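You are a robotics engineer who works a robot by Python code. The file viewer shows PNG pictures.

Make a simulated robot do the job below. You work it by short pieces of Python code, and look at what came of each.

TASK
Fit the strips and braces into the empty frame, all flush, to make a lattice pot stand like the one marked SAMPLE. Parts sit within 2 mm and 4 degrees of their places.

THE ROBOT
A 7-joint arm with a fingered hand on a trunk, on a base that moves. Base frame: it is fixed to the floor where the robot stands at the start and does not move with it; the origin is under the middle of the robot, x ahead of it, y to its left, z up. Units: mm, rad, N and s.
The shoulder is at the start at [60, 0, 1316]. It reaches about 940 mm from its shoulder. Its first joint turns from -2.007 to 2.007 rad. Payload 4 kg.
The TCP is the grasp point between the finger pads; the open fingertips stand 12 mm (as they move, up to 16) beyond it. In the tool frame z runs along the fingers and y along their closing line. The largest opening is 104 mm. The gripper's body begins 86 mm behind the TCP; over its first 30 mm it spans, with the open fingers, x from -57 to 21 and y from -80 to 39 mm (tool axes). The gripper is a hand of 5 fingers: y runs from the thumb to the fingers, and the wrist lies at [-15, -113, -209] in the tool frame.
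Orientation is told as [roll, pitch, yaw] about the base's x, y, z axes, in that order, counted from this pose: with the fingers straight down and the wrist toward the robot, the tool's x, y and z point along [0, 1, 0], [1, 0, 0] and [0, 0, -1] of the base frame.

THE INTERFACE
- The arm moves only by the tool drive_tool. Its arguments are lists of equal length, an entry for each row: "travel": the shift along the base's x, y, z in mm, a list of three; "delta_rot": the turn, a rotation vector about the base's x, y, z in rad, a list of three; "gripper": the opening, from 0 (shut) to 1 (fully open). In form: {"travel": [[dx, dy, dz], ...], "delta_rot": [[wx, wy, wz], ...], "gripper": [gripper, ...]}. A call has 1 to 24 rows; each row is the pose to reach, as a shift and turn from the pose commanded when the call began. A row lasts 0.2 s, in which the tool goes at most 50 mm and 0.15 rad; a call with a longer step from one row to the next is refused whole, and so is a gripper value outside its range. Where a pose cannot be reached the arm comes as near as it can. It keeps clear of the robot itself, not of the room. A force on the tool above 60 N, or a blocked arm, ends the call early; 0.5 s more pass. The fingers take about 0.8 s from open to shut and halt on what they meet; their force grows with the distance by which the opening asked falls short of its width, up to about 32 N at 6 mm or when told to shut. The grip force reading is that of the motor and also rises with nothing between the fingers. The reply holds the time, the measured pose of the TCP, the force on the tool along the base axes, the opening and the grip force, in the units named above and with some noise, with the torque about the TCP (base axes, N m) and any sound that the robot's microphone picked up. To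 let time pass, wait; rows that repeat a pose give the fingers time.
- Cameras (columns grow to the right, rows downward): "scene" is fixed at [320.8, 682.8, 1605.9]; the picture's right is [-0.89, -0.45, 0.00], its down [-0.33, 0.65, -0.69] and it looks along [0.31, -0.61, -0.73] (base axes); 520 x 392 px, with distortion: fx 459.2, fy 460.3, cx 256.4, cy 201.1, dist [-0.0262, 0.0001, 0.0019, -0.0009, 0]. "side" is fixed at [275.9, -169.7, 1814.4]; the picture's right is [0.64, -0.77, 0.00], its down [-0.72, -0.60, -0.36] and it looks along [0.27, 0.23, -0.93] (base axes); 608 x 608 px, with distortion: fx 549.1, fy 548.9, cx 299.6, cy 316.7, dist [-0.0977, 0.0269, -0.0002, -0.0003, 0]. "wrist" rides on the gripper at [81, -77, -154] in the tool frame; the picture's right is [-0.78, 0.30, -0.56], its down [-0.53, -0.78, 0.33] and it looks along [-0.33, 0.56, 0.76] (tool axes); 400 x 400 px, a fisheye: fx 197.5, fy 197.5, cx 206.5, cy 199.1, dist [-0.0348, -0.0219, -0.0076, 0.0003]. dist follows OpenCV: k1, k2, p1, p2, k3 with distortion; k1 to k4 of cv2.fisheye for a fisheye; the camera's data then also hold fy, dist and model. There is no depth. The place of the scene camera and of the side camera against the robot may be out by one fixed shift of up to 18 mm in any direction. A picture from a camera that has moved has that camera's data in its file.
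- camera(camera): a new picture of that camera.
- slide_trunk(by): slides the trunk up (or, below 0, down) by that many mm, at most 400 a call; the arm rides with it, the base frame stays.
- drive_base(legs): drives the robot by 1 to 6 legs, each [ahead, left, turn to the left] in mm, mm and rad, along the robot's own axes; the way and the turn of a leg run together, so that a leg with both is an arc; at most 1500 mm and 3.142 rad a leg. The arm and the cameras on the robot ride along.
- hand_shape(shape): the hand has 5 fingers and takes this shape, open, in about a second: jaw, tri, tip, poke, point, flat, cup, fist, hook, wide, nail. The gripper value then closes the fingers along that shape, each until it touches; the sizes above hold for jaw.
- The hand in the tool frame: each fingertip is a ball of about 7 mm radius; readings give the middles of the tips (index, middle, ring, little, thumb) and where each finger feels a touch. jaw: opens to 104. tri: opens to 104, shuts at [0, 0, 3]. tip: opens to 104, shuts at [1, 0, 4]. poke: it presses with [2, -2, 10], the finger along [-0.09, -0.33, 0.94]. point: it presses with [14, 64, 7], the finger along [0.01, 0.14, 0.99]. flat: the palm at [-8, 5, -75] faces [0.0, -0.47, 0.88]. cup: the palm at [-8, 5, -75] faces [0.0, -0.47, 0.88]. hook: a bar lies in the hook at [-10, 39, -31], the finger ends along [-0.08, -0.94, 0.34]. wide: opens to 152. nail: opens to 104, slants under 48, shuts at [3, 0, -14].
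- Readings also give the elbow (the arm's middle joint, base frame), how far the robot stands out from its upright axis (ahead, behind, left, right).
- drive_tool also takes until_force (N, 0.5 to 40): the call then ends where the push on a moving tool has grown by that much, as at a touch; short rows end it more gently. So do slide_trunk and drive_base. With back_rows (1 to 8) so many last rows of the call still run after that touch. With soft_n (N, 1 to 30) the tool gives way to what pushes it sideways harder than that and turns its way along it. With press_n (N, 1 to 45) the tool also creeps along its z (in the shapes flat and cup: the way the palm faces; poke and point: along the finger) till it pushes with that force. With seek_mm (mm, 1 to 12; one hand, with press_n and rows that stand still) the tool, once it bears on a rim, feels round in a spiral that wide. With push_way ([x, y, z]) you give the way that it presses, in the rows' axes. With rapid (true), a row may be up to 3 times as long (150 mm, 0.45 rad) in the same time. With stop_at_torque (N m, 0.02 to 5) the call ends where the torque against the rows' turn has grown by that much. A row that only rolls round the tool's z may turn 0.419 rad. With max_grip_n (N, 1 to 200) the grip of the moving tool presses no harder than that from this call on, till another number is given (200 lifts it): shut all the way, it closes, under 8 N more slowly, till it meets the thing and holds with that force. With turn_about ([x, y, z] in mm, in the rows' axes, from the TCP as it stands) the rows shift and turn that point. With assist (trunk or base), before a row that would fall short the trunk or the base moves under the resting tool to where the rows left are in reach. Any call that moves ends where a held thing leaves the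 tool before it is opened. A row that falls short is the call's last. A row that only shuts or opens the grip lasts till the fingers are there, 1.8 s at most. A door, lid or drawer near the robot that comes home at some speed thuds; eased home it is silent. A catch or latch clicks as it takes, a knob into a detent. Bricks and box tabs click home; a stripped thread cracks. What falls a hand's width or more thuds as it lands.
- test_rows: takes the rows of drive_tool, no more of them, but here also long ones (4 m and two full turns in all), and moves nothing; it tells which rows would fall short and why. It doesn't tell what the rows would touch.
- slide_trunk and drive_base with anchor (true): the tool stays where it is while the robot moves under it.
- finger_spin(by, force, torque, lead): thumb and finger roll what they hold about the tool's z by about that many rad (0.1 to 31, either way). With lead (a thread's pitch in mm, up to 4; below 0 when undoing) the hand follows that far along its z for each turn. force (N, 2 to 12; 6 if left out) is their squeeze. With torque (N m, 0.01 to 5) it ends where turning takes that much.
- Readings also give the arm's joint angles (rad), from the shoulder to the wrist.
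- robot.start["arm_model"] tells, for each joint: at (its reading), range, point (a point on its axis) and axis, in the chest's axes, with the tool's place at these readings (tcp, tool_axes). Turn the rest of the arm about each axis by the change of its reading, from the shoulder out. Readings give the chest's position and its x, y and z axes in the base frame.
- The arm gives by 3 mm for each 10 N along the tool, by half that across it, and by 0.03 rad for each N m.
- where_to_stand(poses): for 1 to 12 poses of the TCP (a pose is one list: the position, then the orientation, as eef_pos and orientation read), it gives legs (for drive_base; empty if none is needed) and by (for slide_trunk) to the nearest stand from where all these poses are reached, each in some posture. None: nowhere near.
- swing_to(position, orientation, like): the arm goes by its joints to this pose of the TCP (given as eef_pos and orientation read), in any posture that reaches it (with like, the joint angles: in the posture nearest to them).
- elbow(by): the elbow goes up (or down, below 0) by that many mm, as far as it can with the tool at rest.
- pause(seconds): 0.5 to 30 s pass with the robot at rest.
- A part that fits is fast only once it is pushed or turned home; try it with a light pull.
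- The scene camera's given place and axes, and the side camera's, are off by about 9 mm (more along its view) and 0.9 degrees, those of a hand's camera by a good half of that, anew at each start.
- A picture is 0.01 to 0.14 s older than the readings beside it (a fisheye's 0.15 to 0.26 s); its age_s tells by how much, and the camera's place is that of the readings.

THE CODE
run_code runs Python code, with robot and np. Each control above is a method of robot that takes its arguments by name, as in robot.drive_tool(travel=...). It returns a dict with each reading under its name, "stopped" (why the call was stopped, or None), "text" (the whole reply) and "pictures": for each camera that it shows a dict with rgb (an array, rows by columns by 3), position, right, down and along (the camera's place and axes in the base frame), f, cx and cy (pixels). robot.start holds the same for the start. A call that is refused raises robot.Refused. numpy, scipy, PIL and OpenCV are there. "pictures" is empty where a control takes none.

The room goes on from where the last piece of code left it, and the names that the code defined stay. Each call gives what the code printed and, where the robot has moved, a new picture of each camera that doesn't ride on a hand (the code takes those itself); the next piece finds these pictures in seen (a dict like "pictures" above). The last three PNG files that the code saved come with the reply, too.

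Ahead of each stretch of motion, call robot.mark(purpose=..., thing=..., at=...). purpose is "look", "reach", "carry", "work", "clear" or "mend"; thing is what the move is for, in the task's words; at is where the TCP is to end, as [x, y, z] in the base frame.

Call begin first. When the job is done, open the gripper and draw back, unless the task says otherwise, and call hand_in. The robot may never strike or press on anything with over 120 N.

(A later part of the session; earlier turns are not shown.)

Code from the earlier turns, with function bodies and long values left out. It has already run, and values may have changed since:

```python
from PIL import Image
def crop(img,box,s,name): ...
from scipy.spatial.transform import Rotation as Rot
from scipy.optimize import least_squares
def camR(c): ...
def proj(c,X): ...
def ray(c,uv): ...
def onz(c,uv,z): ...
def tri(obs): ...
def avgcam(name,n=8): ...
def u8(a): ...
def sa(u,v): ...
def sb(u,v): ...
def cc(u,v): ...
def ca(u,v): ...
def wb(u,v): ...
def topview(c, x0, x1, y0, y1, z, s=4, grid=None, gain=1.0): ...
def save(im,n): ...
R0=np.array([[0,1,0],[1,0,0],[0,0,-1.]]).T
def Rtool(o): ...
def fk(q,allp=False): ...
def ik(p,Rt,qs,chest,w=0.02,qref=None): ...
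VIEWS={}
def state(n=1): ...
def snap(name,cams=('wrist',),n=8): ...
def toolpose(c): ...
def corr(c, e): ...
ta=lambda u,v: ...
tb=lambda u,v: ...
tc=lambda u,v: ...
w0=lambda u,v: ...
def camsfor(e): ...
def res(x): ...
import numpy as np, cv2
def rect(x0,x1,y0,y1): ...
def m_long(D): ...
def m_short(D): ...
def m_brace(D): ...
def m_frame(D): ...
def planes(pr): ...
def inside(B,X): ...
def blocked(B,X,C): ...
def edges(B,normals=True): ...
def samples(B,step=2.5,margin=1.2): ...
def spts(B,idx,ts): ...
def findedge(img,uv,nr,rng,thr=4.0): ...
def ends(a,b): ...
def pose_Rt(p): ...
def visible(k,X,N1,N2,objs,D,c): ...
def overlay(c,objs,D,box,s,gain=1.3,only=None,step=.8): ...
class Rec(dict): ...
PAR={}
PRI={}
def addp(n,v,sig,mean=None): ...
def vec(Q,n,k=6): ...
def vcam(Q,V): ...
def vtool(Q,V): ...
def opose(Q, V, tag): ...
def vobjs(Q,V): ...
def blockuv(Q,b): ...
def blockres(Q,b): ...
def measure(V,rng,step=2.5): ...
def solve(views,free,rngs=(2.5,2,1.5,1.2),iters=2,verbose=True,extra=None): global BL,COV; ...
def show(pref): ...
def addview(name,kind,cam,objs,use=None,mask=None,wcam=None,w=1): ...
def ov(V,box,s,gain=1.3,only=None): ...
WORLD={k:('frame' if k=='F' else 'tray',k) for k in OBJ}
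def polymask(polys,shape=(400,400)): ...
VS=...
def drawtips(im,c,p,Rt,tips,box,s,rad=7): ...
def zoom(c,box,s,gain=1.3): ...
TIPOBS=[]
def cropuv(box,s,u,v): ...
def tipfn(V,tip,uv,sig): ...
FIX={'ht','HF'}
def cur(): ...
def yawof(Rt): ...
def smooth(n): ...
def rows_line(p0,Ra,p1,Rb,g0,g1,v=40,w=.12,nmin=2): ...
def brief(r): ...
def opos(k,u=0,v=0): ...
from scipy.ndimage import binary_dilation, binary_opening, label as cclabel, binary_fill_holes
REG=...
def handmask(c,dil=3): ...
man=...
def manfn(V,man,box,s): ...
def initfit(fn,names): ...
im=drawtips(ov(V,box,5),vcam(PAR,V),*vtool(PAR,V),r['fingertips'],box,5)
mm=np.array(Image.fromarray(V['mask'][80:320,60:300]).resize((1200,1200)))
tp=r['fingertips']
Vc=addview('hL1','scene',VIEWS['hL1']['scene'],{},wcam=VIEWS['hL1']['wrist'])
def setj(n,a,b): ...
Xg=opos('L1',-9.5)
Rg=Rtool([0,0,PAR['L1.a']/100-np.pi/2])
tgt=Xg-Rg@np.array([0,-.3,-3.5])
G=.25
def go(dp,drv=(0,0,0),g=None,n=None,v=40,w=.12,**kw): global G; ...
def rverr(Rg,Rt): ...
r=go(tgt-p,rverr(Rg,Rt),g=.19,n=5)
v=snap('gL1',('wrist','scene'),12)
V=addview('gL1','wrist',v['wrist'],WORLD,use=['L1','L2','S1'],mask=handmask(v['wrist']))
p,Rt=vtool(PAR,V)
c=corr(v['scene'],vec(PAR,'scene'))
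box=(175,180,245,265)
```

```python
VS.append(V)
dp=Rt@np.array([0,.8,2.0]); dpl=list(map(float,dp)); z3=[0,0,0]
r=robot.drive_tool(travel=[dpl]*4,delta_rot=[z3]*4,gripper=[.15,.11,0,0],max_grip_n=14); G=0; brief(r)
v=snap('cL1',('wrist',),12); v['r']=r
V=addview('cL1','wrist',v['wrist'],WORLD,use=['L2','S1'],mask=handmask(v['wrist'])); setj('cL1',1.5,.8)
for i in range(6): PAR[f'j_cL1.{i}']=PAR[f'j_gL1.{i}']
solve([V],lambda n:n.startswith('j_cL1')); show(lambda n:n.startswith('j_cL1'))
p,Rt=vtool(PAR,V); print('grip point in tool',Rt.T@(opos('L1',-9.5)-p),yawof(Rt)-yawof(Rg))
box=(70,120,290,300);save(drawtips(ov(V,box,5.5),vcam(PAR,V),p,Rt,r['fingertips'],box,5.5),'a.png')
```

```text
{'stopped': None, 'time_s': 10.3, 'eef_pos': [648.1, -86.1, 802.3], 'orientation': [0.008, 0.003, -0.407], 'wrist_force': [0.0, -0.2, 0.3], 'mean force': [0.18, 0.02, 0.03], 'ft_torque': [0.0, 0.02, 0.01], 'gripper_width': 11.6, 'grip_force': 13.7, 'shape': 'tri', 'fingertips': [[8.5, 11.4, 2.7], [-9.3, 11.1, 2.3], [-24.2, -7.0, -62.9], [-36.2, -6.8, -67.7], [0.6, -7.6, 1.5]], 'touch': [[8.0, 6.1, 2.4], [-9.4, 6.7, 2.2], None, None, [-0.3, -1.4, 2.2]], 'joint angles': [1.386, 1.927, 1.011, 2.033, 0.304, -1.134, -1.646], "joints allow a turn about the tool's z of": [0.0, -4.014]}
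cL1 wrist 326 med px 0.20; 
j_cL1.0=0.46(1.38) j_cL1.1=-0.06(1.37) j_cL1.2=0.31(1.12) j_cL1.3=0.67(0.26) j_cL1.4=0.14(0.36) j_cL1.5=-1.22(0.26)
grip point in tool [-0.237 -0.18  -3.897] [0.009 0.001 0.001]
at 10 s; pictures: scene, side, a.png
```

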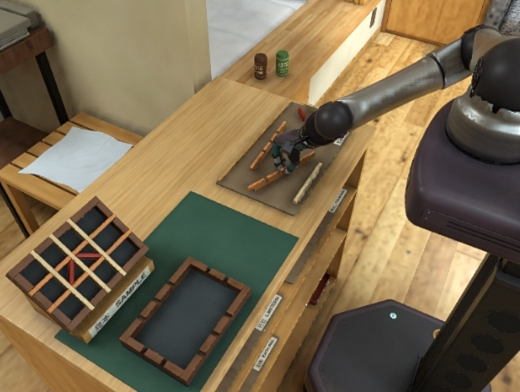

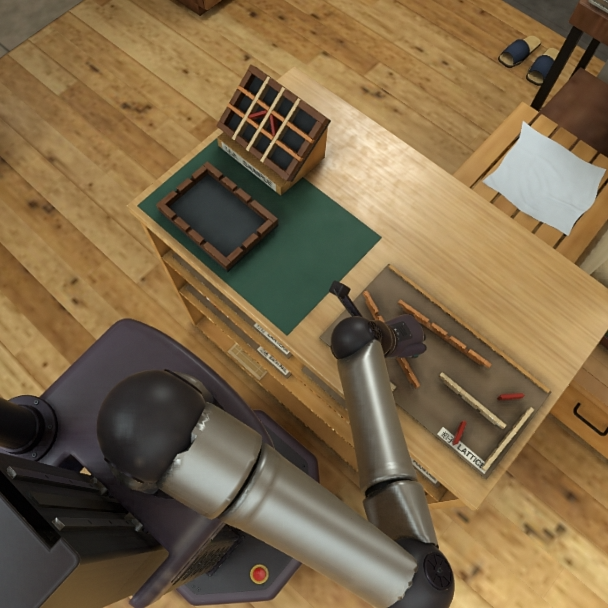

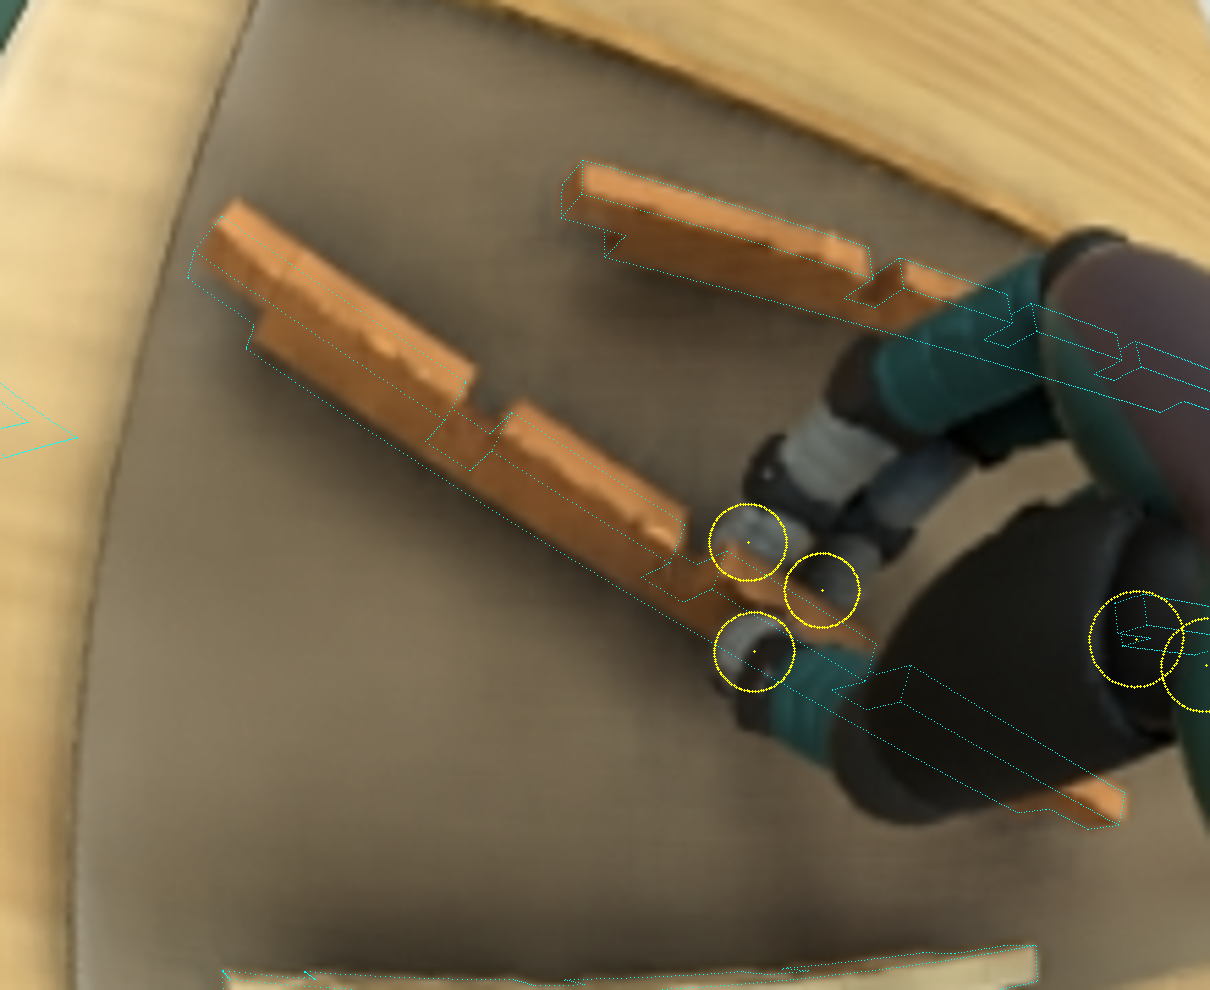

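```python
def inhand_init(name,V,k,tag=None,dy=2.4):
    p,Rt=vtool(PAR,V);Rb=Rt@R0.T;R,t=opose(PAR,V,tag or WORLD[k]);x=np.r_[Rb.T@(t-p)+[dy,0,0],100*Rot.from_matrix(Rb.T@R).as_euler('xyz')]
    for i in range(6): addp(f'{name}.{i}',x[i],[3,3,3,15,6,6][i])
    return x
print(inhand_init('hL1',V,'L1'))
VcL1=V;V['objs']['L1']=('hand','hL1');V['use']=['L1','L2','S1']
PAR['hL1.5']-=1.2
solve([V],lambda n:n.startswith('hL1.'),rngs=(3,2.5,2,1.5,1.2)); show(lambda n:n.startswith('hL1.'))
box=(70,120,290,300);save(ov(V,box,5.5),'a.png')
def slotpose(k,Q=None,Fobj=None):
    Q=Q or PAR
    Rf,tf=opose(Q,None,Fobj or WORLD['F'])
    u,v,a=SLOT[k](Q); return Rf@Rot.from_euler('z',a).as_matrix(),tf+Rf@np.array([u,v,0.])
SLOT={'L1':lambda Q:(0,-Q['p']/2,0),'L2':lambda Q:(0,Q['p']/2,0)}
def tool_for(name,Ro,to):
    v=vec(PAR,name);Rh=Rot.from_euler('xyz',v[3:]/100).as_matrix();Rb=Ro@Rh.T;return to-Rb@v[:3],Rb@R0
Ro,to=slotpose('L1');pt,Rtt=tool_for('hL1',Ro,to);print(to,pt,yawof(Rtt))
def rows_arc(p0,Ra,p1,Rb,zup,g0,g1,rv=None,v=46,w=.135,side=None,nmax=24):
    # rise, cross over and sink in one flowing path; zup = height of the crossing
    rv=Rot.from_matrix(Rb@Ra.T).as_rotvec() if rv is None else rv
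    t=np.linspace(0,1,801); ss=lambda x:(lambda y:y*y*(3-2*y))(np.clip(x,0,1))
    h=ss((t-.12)/.80); up=ss(t/.35); dn=ss((t-.62)/.38)
    Pp=np.c_[p0[0]+(p1[0]-p0[0])*h,p0[1]+(p1[1]-p0[1])*h,p0[2]+(zup-p0[2])*up+(p1[2]-zup)*dn]
    if side is not None: Pp[:,:2]+=np.outer(np.sin(np.pi*h)**2,side)
    cost=np.maximum(np.linalg.norm(np.diff(Pp,axis=0),axis=1)/v,np.diff(h)*np.linalg.norm(rv)/w); cum=np.r_[0,np.cumsum(cost)]
    ramp=[.25,.55,.85]; n=int(np.ceil(max(cum[-1]-2*sum(ramp),0))); st=np.array(ramp+[1]*n+ramp[::-1]); c=np.cumsum(st)/st.sum()*cum[-1]
    ti=np.interp(c,cum,t); ti[-1]=1; hh=np.interp(ti,t,h); PP=np.stack([np.interp(ti,t,Pp[:,i]) for i in range(3)],1)
    Rs=[(rv(a) if callable(rv) else rv*a) for a in hh]
    return dict(travel=[list(map(float,x-p0)) for x in PP],delta_rot=[list(map(float,x)) for x in Rs],gripper=[float(g0+(g1-g0)*a) for a in hh])
p,Rt=vtool(PAR,V)
rows=rows_arc(p,Rt,pt+[0,0,30],Rtt,875,0,0);print(np.round(rows['travel']));print(robot.test_rows(**rows)['text'])
```

```text
[  2.231   9.263   3.809  -0.141   0.931 156.962]
cL1 wrist 503 med px 0.18; 
hL1.0=1.95(0.44) hL1.1=9.10(0.26) hL1.2=4.45(0.69) hL1.3=11.05(1.91) hL1.4=1.11(0.78) hL1.5=155.12(0.51)
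[659.525 369.978 809.771] [657.852 360.956 805.047] [ 0.009 -0.111 -0.026]
[[  0.   0.  11.]
 [  0.   5.  35.]
 [  1.  33.  59.]
 [  2.  75.  72.]
 [  3. 119.  73.]
 [  4. 164.  73.]
 [  5. 208.  73.]
 [  6. 253.  73.]
 [  7. 297.  73.]
 [  8. 342.  71.]
 [  8. 385.  65.]
 [  9. 422.  54.]
 [ 10. 443.  43.]
 [ 10. 447.  33.]]
every row is in reach
fingertips at the last pose, as now bent (base frame): [[669.0, 369.0, 834.0], [669.0, 352.0, 835.0], [643.0, 337.0, 897.0], [642.0, 326.0, 902.0], [651.0, 363.0, 834.0]]
at 10 s; pictures: scene, side, a.png
```

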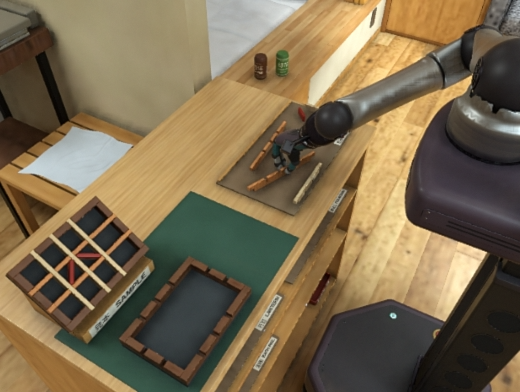

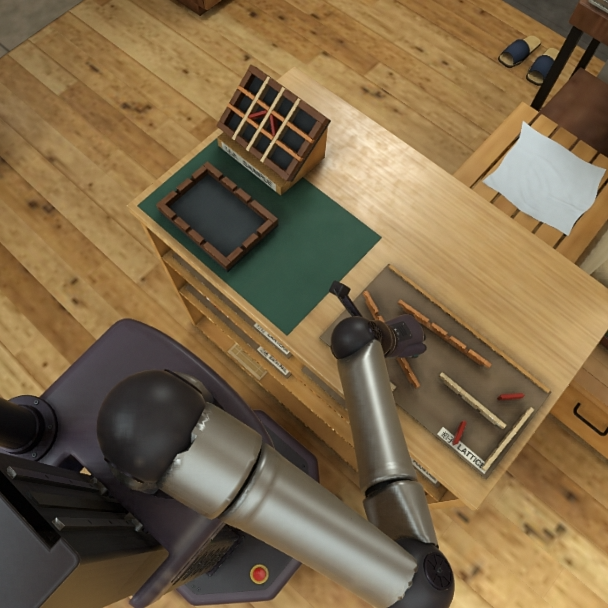

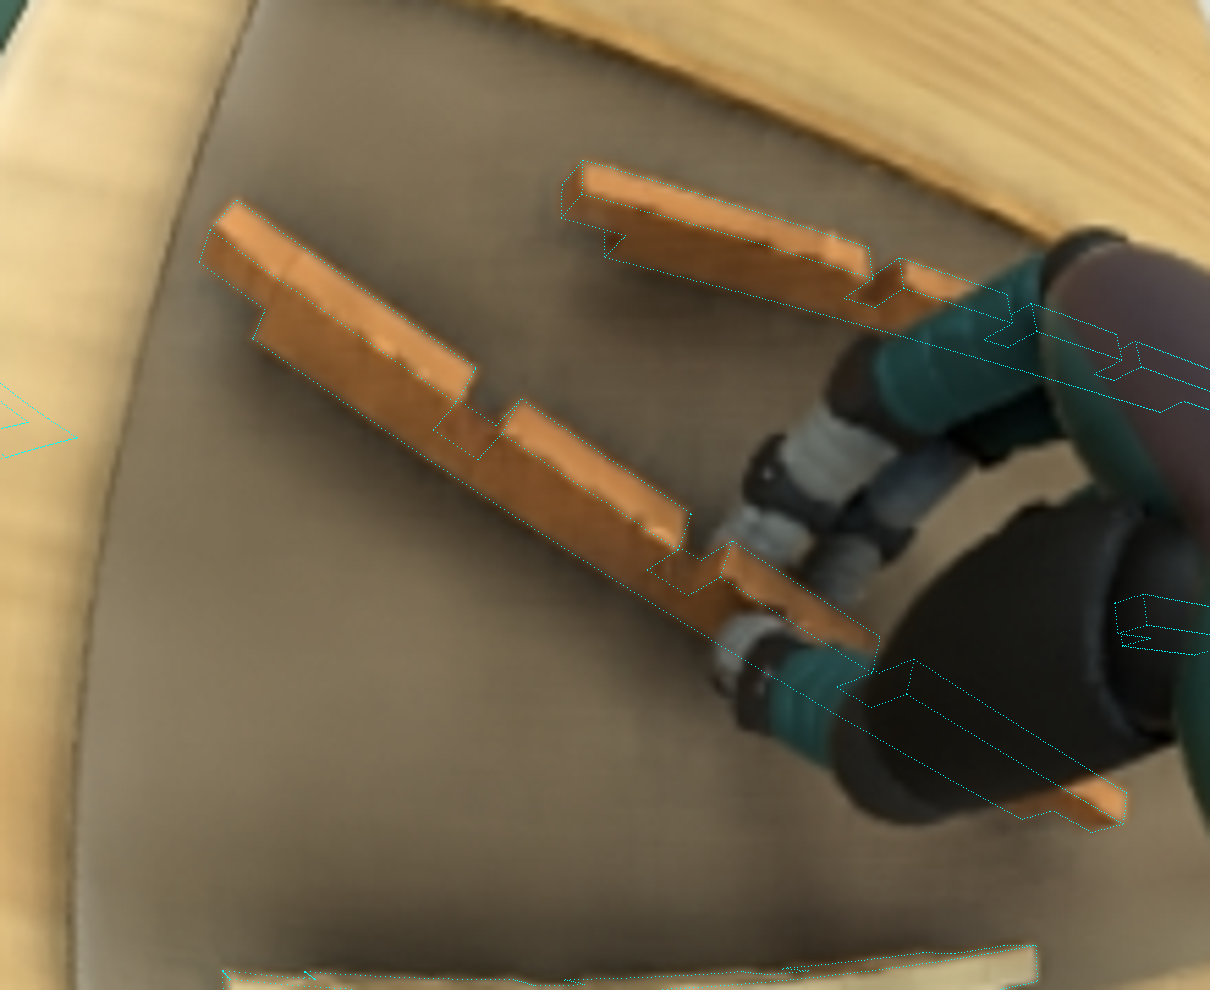

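```python
robot.mark(purpose='carry',thing='long strip',at=[float(x) for x in pt])
r=robot.drive_tool(**rows); brief(r)
v=snap('aL1',('wrist','side','scene'),12); v['r']=r
for i in range(6): addp(f'h2L1.{i}',PAR[f'hL1.{i}'],[3,3,3,15,6,6][i])
O={'F':WORLD['F'],'L1':('hand','h2L1')}
V=addview('aL1','wrist',v['wrist'],O,mask=handmask(v['wrist'])); setj('aL1',3,2)
Vs=addview('aL1','side',v['side'],O,wcam=v['wrist']);Vc=addview('aL1','scene',v['scene'],O,wcam=v['wrist'])
save(ov(V,(50,90,310,320),5,1.5),'a.png');save(ov(Vs,(150,145,300,280),8),'b.png');save(ov(Vc,(110,235,270,392),7),'c.png')
```

```text
{'stopped': 'stopped in row 9: the held thing left the tool; the commanded pose is now the measured one', 'time_s': 12.4, 'eef_pos': [653.5, 110.9, 875.9], 'orientation': [0.008, -0.046, -0.243], 'wrist_force': [0.3, -0.8, 0.0], 'ft_torque': [0.07, -0.07, -0.01], 'gripper_width': 0.0, 'grip_force': 6.5, 'shape': 'tri', 'fingertips': [[8.9, 6.0, 4.2], [-8.8, 6.1, 3.7], [-25.4, -7.2, -56.0], [-36.4, -8.2, -62.4], [-0.4, -6.3, 2.1]], 'joint angles': [0.785, 1.876, 1.175, 2.147, 0.408, -1.531, -1.377], "joints allow a turn about the tool's z of": [0.0, -4.538], 'heard': 'thud', 'stopped in row 9': 'the held thing left the tool; the commanded pose is now the measured one'}
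at 12 s; pictures: scene, side, a.png, b.png, c.png
```

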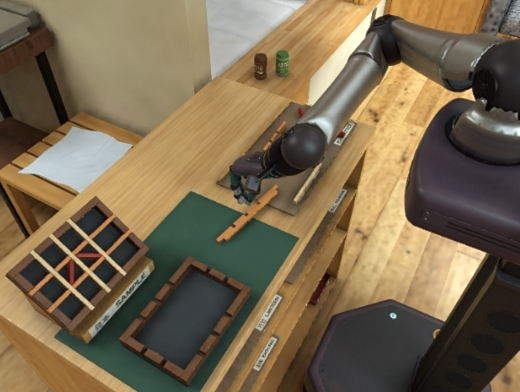

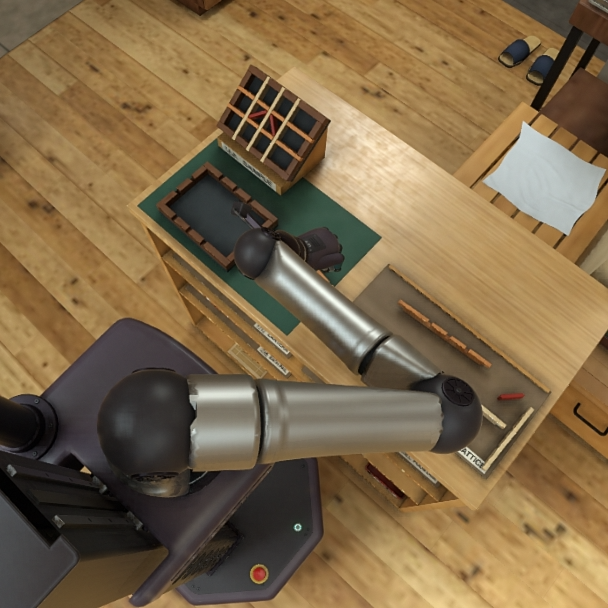

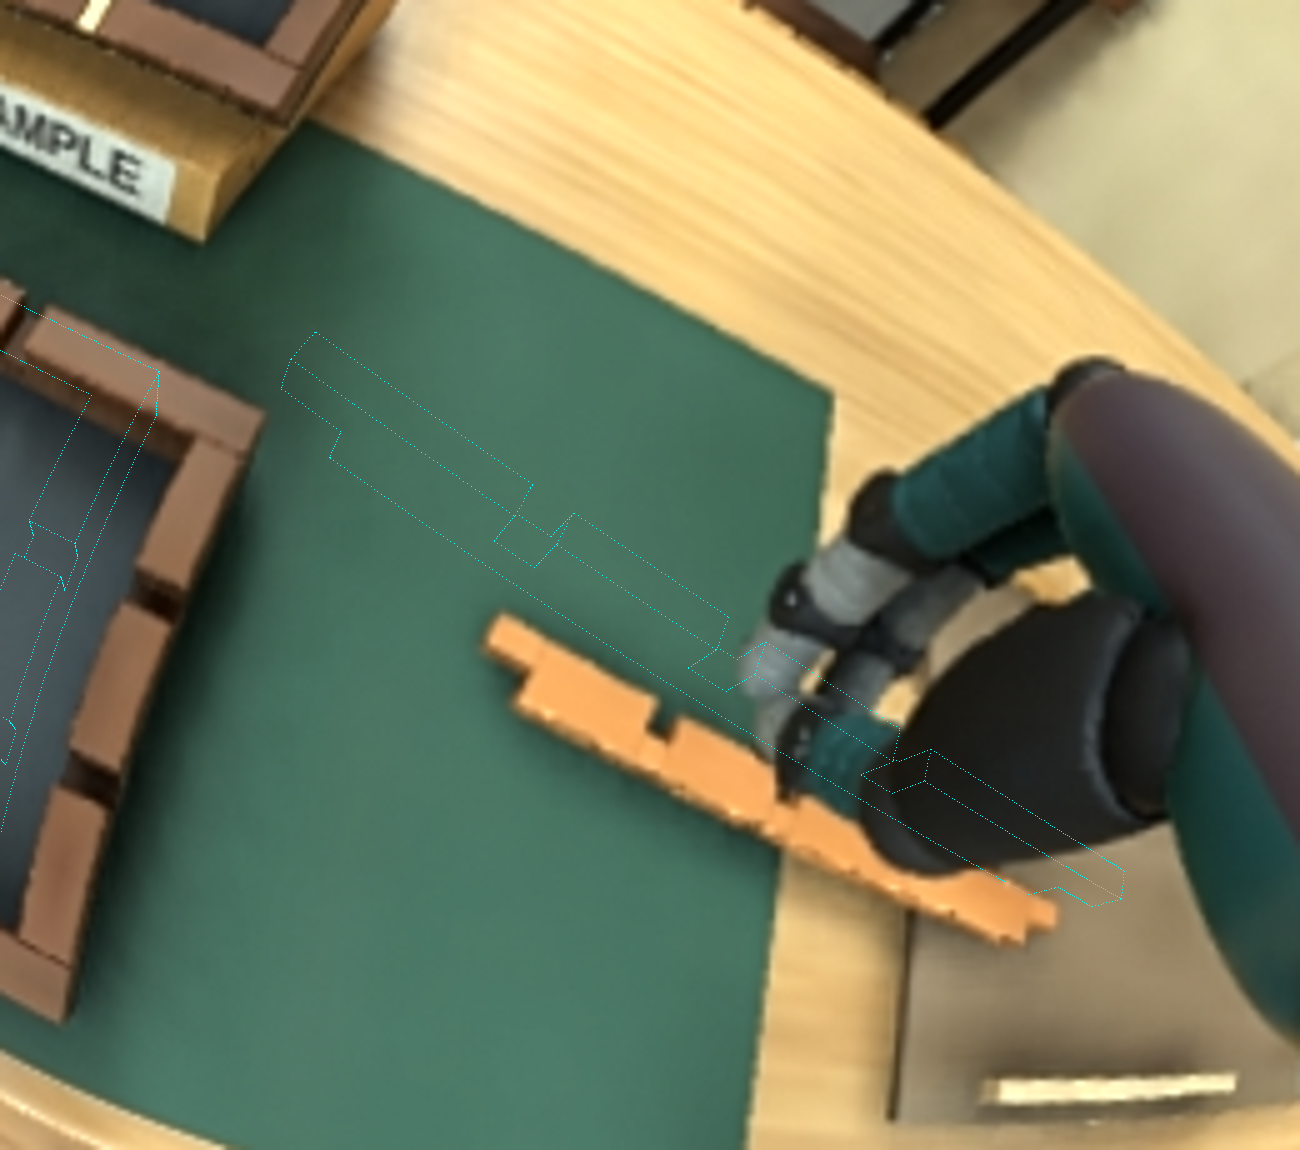

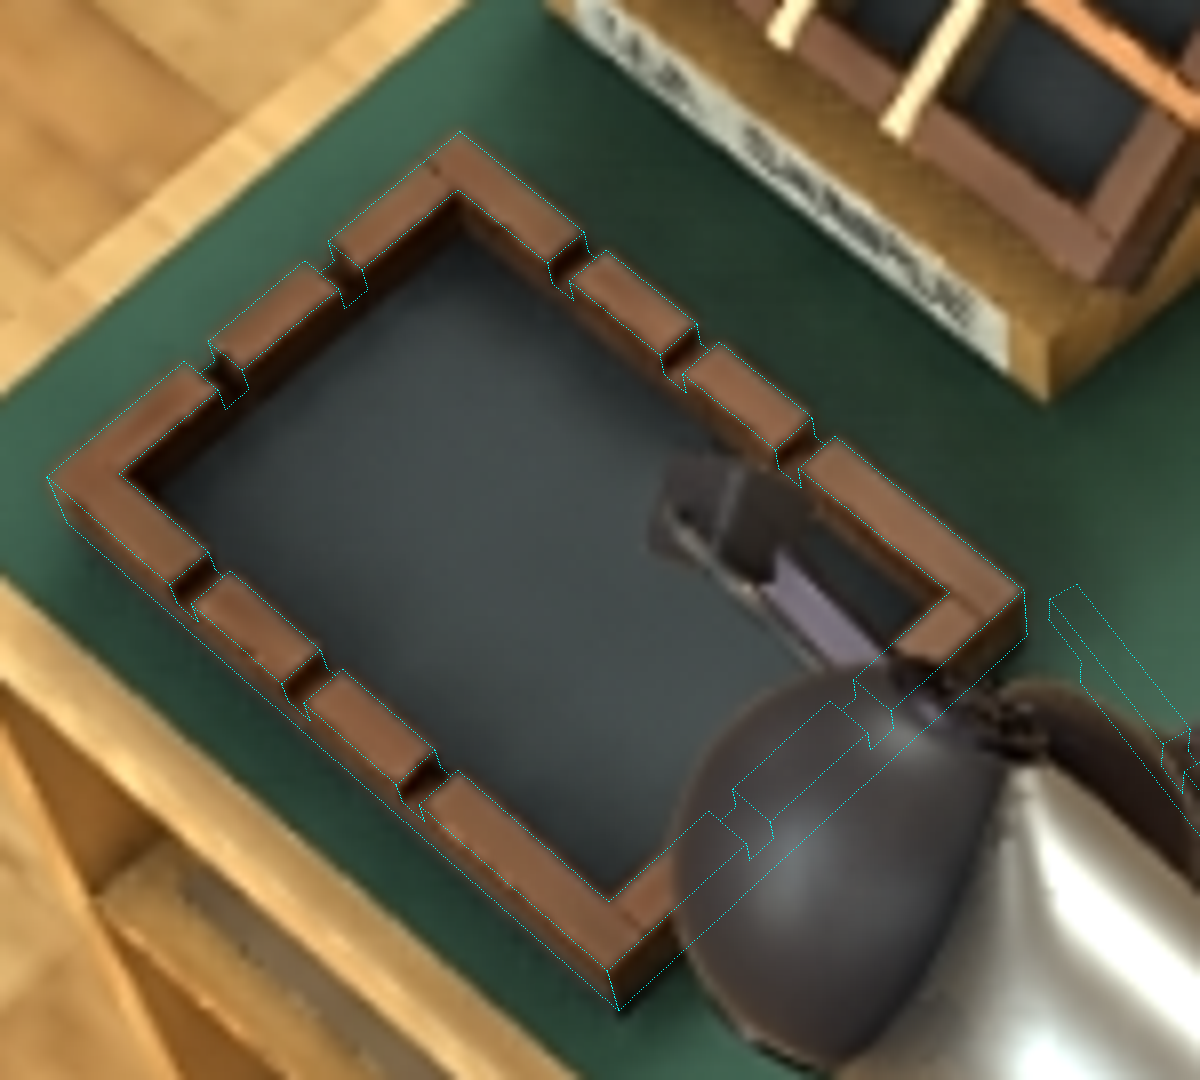

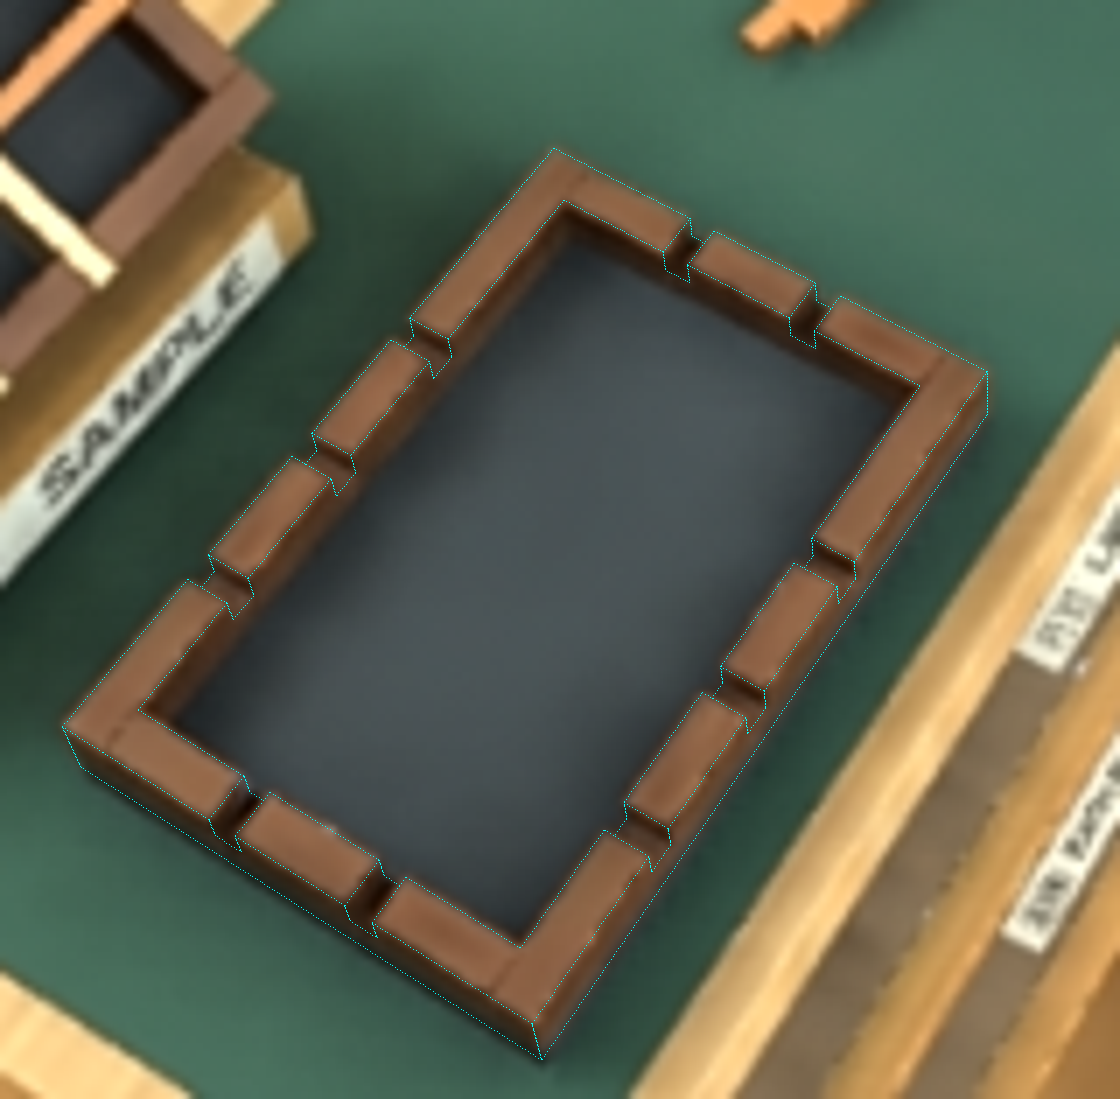

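```python
v2=snap('drop',('wrist','side','scene'),8)
print(v2['wrist']['position'],v['wrist']['position'],v2['wrist']['age_s'],np.abs(v2['wrist']['rgb']/v2['wrist']['rgb'].mean()-v['wrist']['rgb']/v['wrist']['rgb'].mean()).mean())
V=addview('drop','wrist',v2['wrist'],{'F':WORLD['F']})
save(ov(V,(20,60,340,380),4,1.3),'a.png')
c=corr(v2['scene'],vec(PAR,'scene'))
save(zoom(c,(205,170,305,255),12,1.1),'b.png')
save(topview(c,560,740,-80,200,795,4,20,1.1),'c.png')
```

```text
[ 589.9  206.6 1026.7] [ 589.9  206.6 1026.7] 0.203 0.004998974
at 12 s; pictures: a.png, b.png, c.png
```

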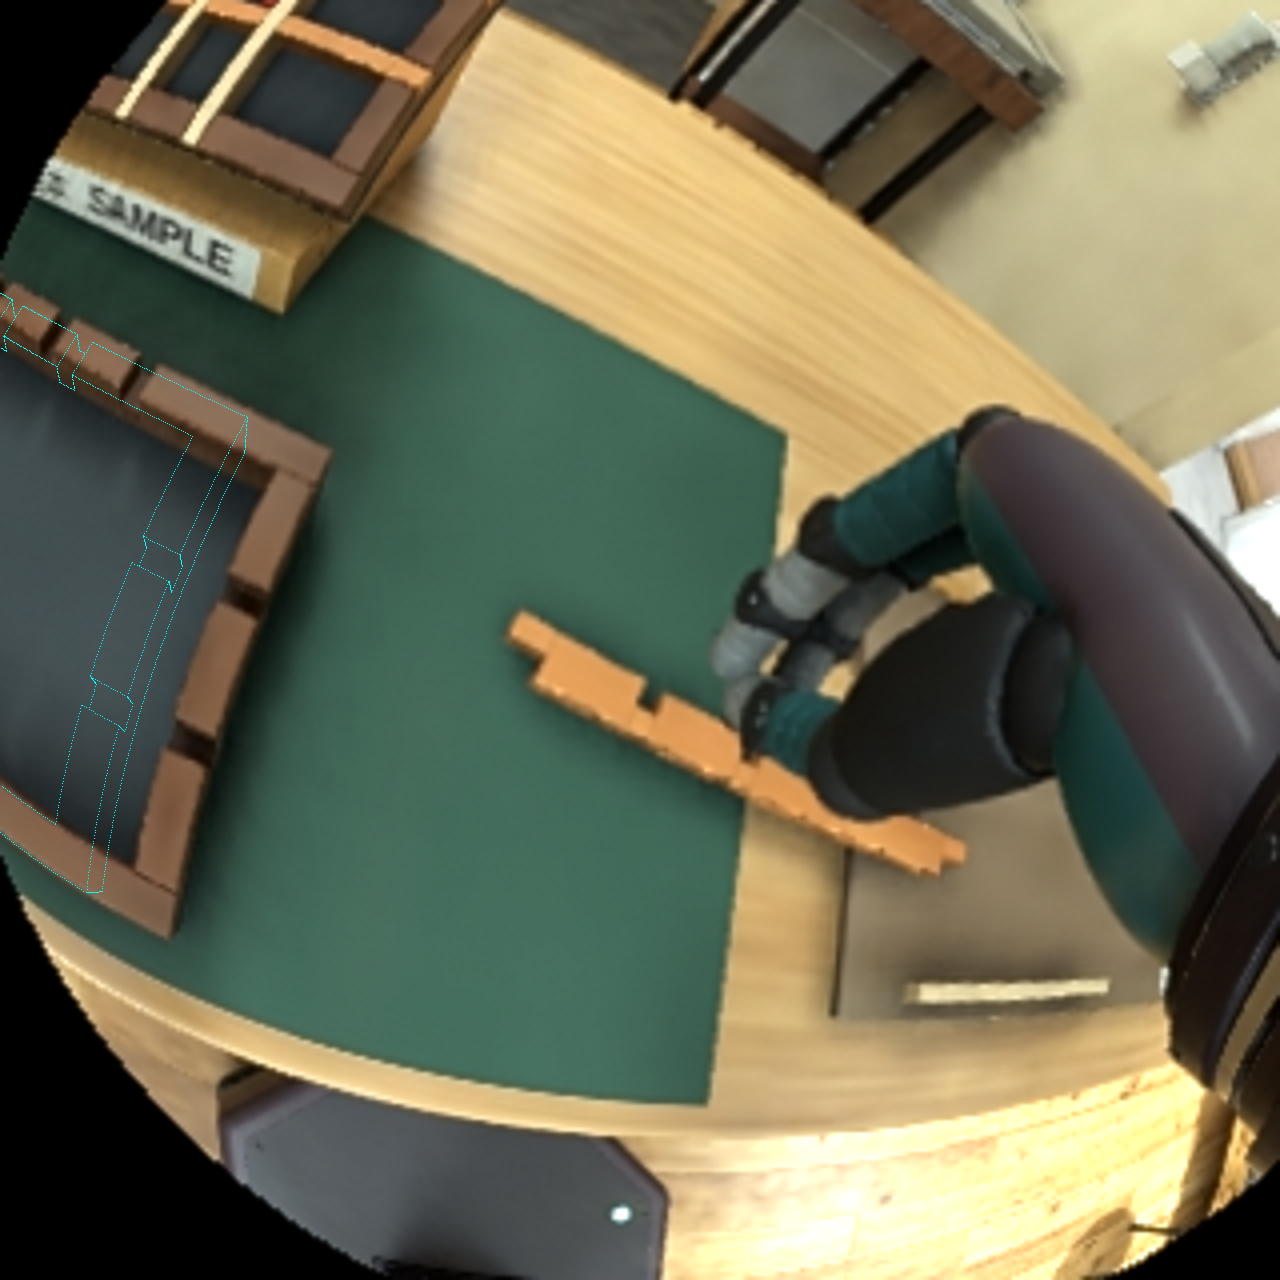

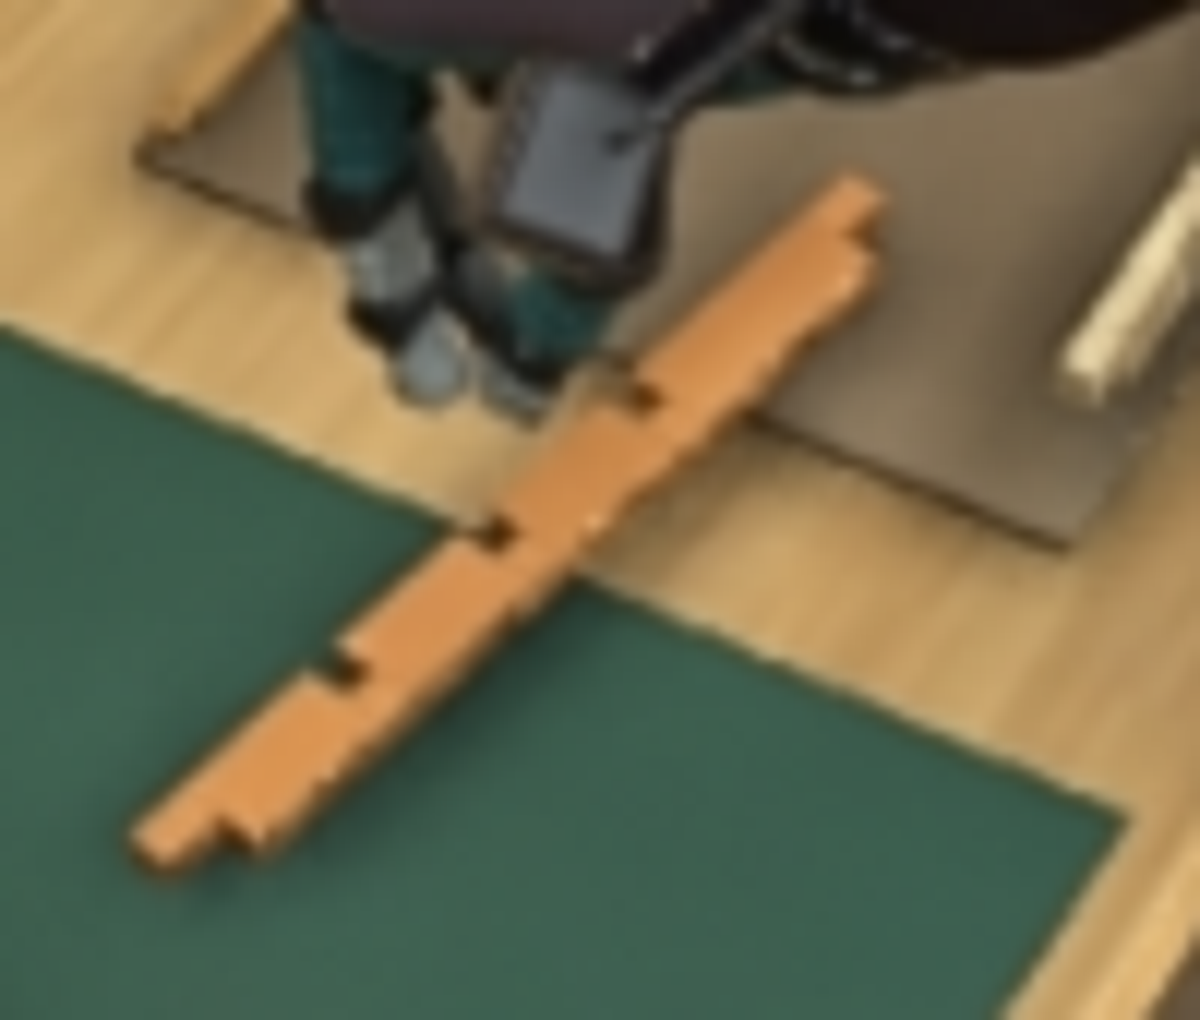

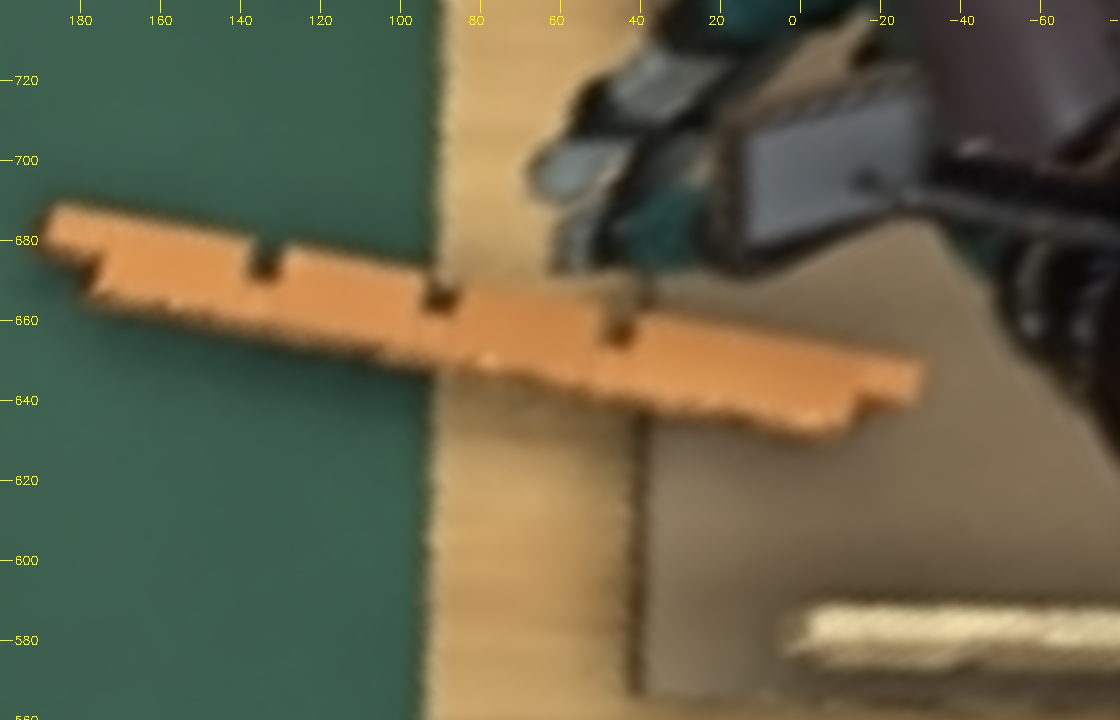

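```python
x=[668,78,791,np.pi/2*100,0,np.radians(79.5)*100]
# flat: the strip's top edge (its +z) faces away from the robot
Rflat=Rot.from_euler('xyz',[np.pi/2,0,np.radians(79.5)]).as_matrix(); print(Rflat[:,2])
for i in range(6): addp(f'fL1.{i}',x[i],[20,20,4,1,2,10][i])
O=dict(WORLD);O['L1']=('free','fL1')
V=addview('drop','wrist',v2['wrist'],O,use=['F','L1','S1'],mask=handmask(v2['wrist'])&polymask([[(196,190),(235,160),(280,150),(400,200),(400,400),(290,400),(290,260),(235,270),(196,245)]])); setj('drop',50,40)
msk=polymask([[(225,170),(265,170),(262,195),(252,208),(230,208)]],(392,520))
Vc=addview('dropc','scene',v2['scene'],O,use=['L1','F'],mask=msk)
a,b=PAR['FL']/2,PAR['FS']/2
print(initfit(manfn(V,[('F',(-a,-b,0),(331,452)),('F',(-a,b,0),(172,932)),('F',(PAR['n1']-2*PAR['p']-4.3,-b,0),(157,366)),('S1',(76,0,0),(918,993)),('S1',(-76,0,0),(1107,987))],(20,60),4),[f'j_drop.{i}' for i in range(6)]))
solve([V],lambda n:n.startswith('j_drop.'),rngs=(2.5,1.5))
solve([Vc],lambda n:n.startswith('fL1.'),rngs=(3,2.5,2,1.5))
solve([V,Vc],lambda n:n.startswith('j_drop.') or n.startswith('fL1.'),rngs=(2.5,2,1.5,1.2)); show(lambda n:n.startswith('j_drop.') or n.startswith('fL1.'))
save(ov(V,(20,140,290,320),5,1.3),'a.png');save(ov(Vc,(205,170,305,255),12,1.1),'b.png')
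Vdrop=V;Vdropc=Vc
```

```text
[ 0.983 -0.182  0.   ]
[ 0.211  0.003 -0.661  0.452  0.535  0.077 -0.463 -0.102  0.317 -0.419  0.061  0.263  0.501  0.104  0.694  0.014]
drop wrist 808 med px 0.21; 
dropc scene 1163 med px 0.20; 
drop wrist 721 med px 0.20; dropc scene 1131 med px 0.20; 
j_drop.0=-10.72(2.76) j_drop.1=-6.40(8.06) j_drop.2=21.57(0.70) j_drop.3=0.65(1.78) j_drop.4=31.49(0.67) j_drop.5=-4.26(0.82) fL1.0=669.47(0.65) fL1.1=77.67(0.98) fL1.2=790.76(1.48) fL1.3=156.83(0.98) fL1.4=0.97(1.08) fL1.5=138.17(0.58)
at 12 s; pictures: a.png, b.png
```

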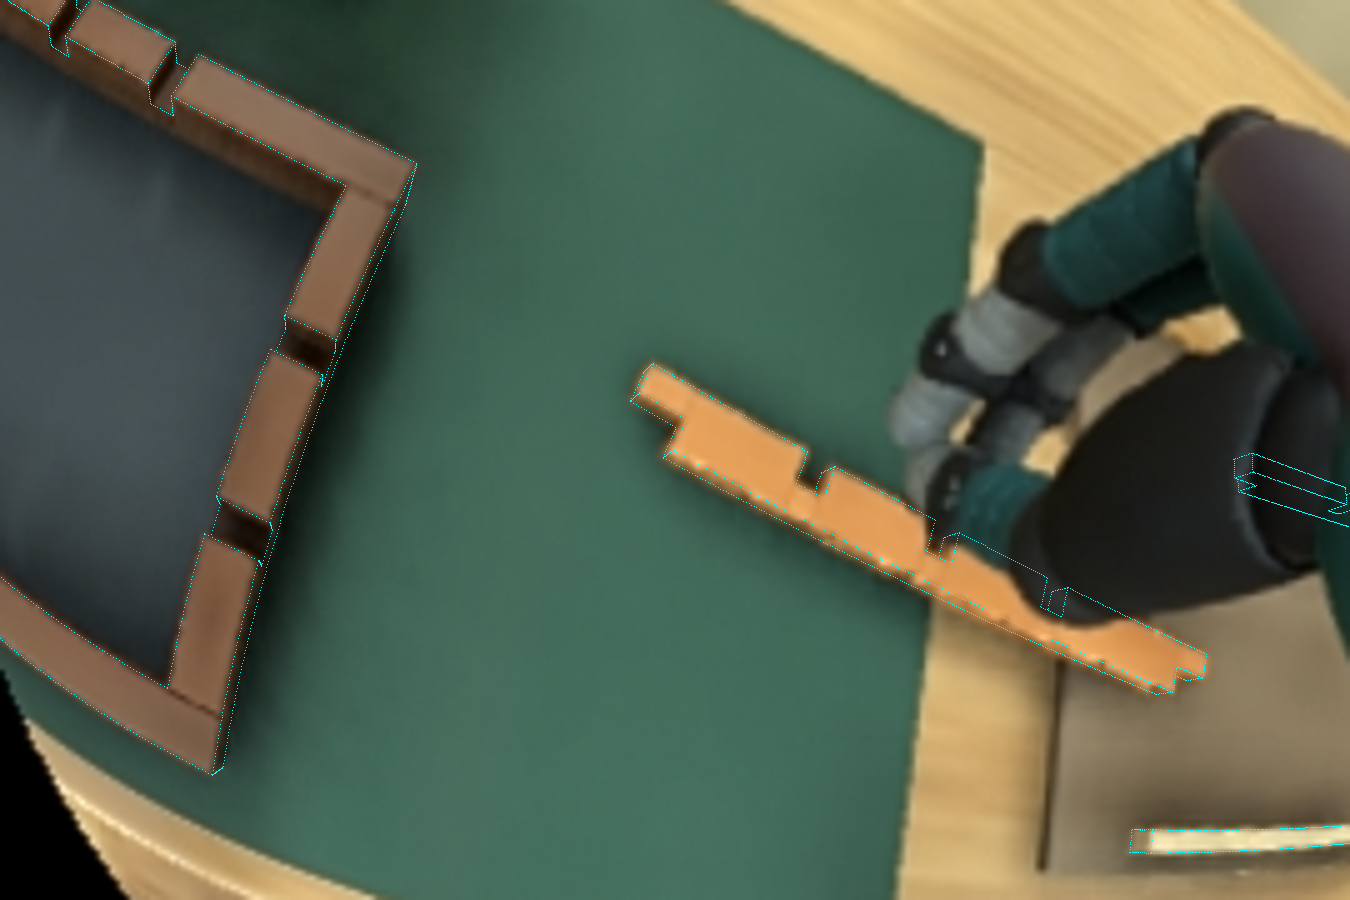

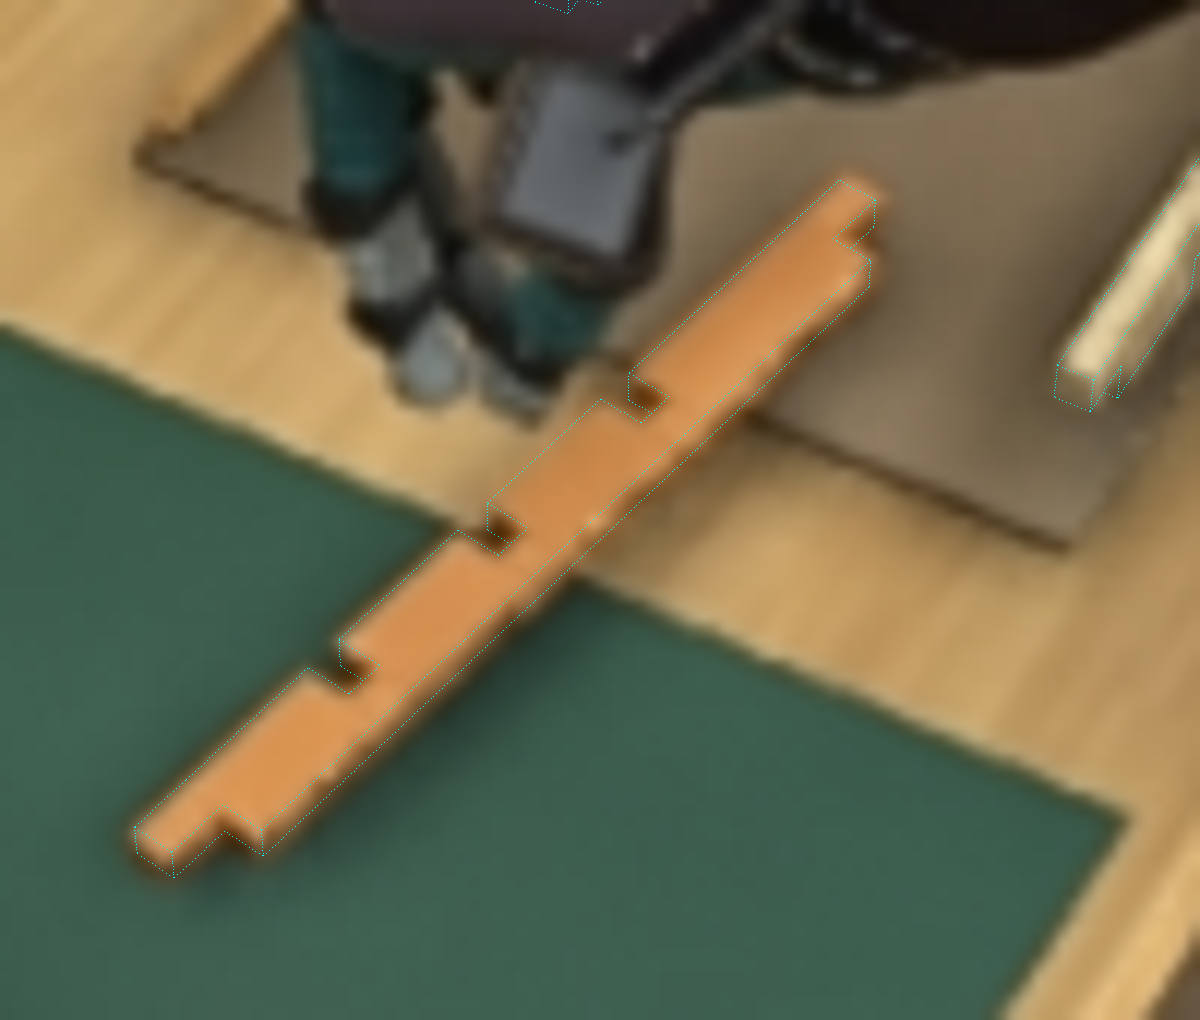

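```python
Rf_,tf_=opose(PAR,None,('free','fL1')); Xg=tf_+Rf_@np.array([-3,0,-PAR['H']/2]); yaw=PAR['fL1.5']/100-np.pi/2; print(Xg,yaw)
robot.mark(purpose='mend',thing='long strip',at=[float(Xg[0]),float(Xg[1]),785.])
r=robot.hand_shape(shape='nail'); brief(r); G=1
def go(dp,drv=(0,0,0),g=None,n=None,v=40,w=.12,still=2,**kw):
    global G
    g=G if g is None else g; dp=np.array(dp,float);drv=np.array(drv,float)
    n=n or max(2,int(np.ceil(1.75*max(np.linalg.norm(dp)/v,np.linalg.norm(drv)/w)))); s=list(smooth(n))+[1]*still
    r=robot.drive_tool(travel=[list(map(float,dp*a)) for a in s],delta_rot=[list(map(float,drv*a)) for a in s],gripper=[float(G+(g-G)*a) for a in s],**kw); G=g; return r
p,Rt=cur(); Rg=Rtool([0,0,yaw])
tgt=np.array([Xg[0],Xg[1],818])-Rg@np.array([3,0,0])
r=go(tgt-p,rverr(Rg,Rt),g=31/104,n=5,still=1); brief(r)
v=snap('hF',('wrist','scene'),12); v['r']=r
V=addview('hF','wrist',v['wrist'],O,use=['L1','F'],mask=handmask(v['wrist'])); setj('hF',2,1.5)
p,Rt=vtool(PAR,V); print(p-tgt,yawof(Rt)-yawof(Rg))
box=(70,120,290,320);save(drawtips(ov(V,box,5.5),vcam(PAR,V),p,Rt,r['fingertips'],box,5.5),'a.png')
c=corr(v['scene'],vec(PAR,'scene'));box=(205,160,295,250);save(drawtips(zoom(c,box,12),c,p,Rt,r['fingertips'],box,12),'b.png')
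box=(175,175,255,275);save(zoom(V['cam'],box,11,1.5),'c.png')
```

```text
[659.755  76.471 790.77 ] -0.18914374561819303
{'stopped': None, 'time_s': 13.3, 'eef_pos': [653.5, 109.2, 874.9], 'orientation': [0.006, -0.046, -0.245], 'wrist_force': [0.3, 0.1, 0.3], 'ft_torque': [-0.02, 0.01, -0.01], 'gripper_width': 96.8, 'grip_force': 0.0, 'shape': 'nail', 'fingertips': [[1.6, 56.9, 2.4], [-9.0, -5.0, -44.0], [-25.4, -7.2, -56.0], [-36.4, -8.2, -62.4], [-0.6, -55.4, 3.4]], 'joint angles': [0.794, 1.876, 1.173, 2.15, 0.408, -1.529, -1.382]}
{'stopped': None, 'time_s': 15.5, 'eef_pos': [659.8, 73.6, 816.8], 'orientation': [0.001, -0.001, -0.192], 'wrist_force': [0.3, -0.3, -0.1], 'ft_torque': [-0.01, 0.01, -0.01], 'gripper_width': 33.7, 'grip_force': 7.0, 'shape': 'nail', 'fingertips': [[1.7, 23.2, -14.2], [-9.3, -3.4, -47.0], [-24.8, -6.8, -55.6], [-35.9, -7.9, -61.0], [1.0, -24.6, -15.2]], 'joint angles': [0.901, 1.88, 1.03, 2.053, 0.349, -1.295, -1.438], "joints allow a turn about the tool's z of": [0.0, -4.189]}
[-0.558 -0.939 -0.184] [ 0.002 -0.002  0.   ]
at 16 s; pictures: scene, side, a.png, b.png, c.png
```

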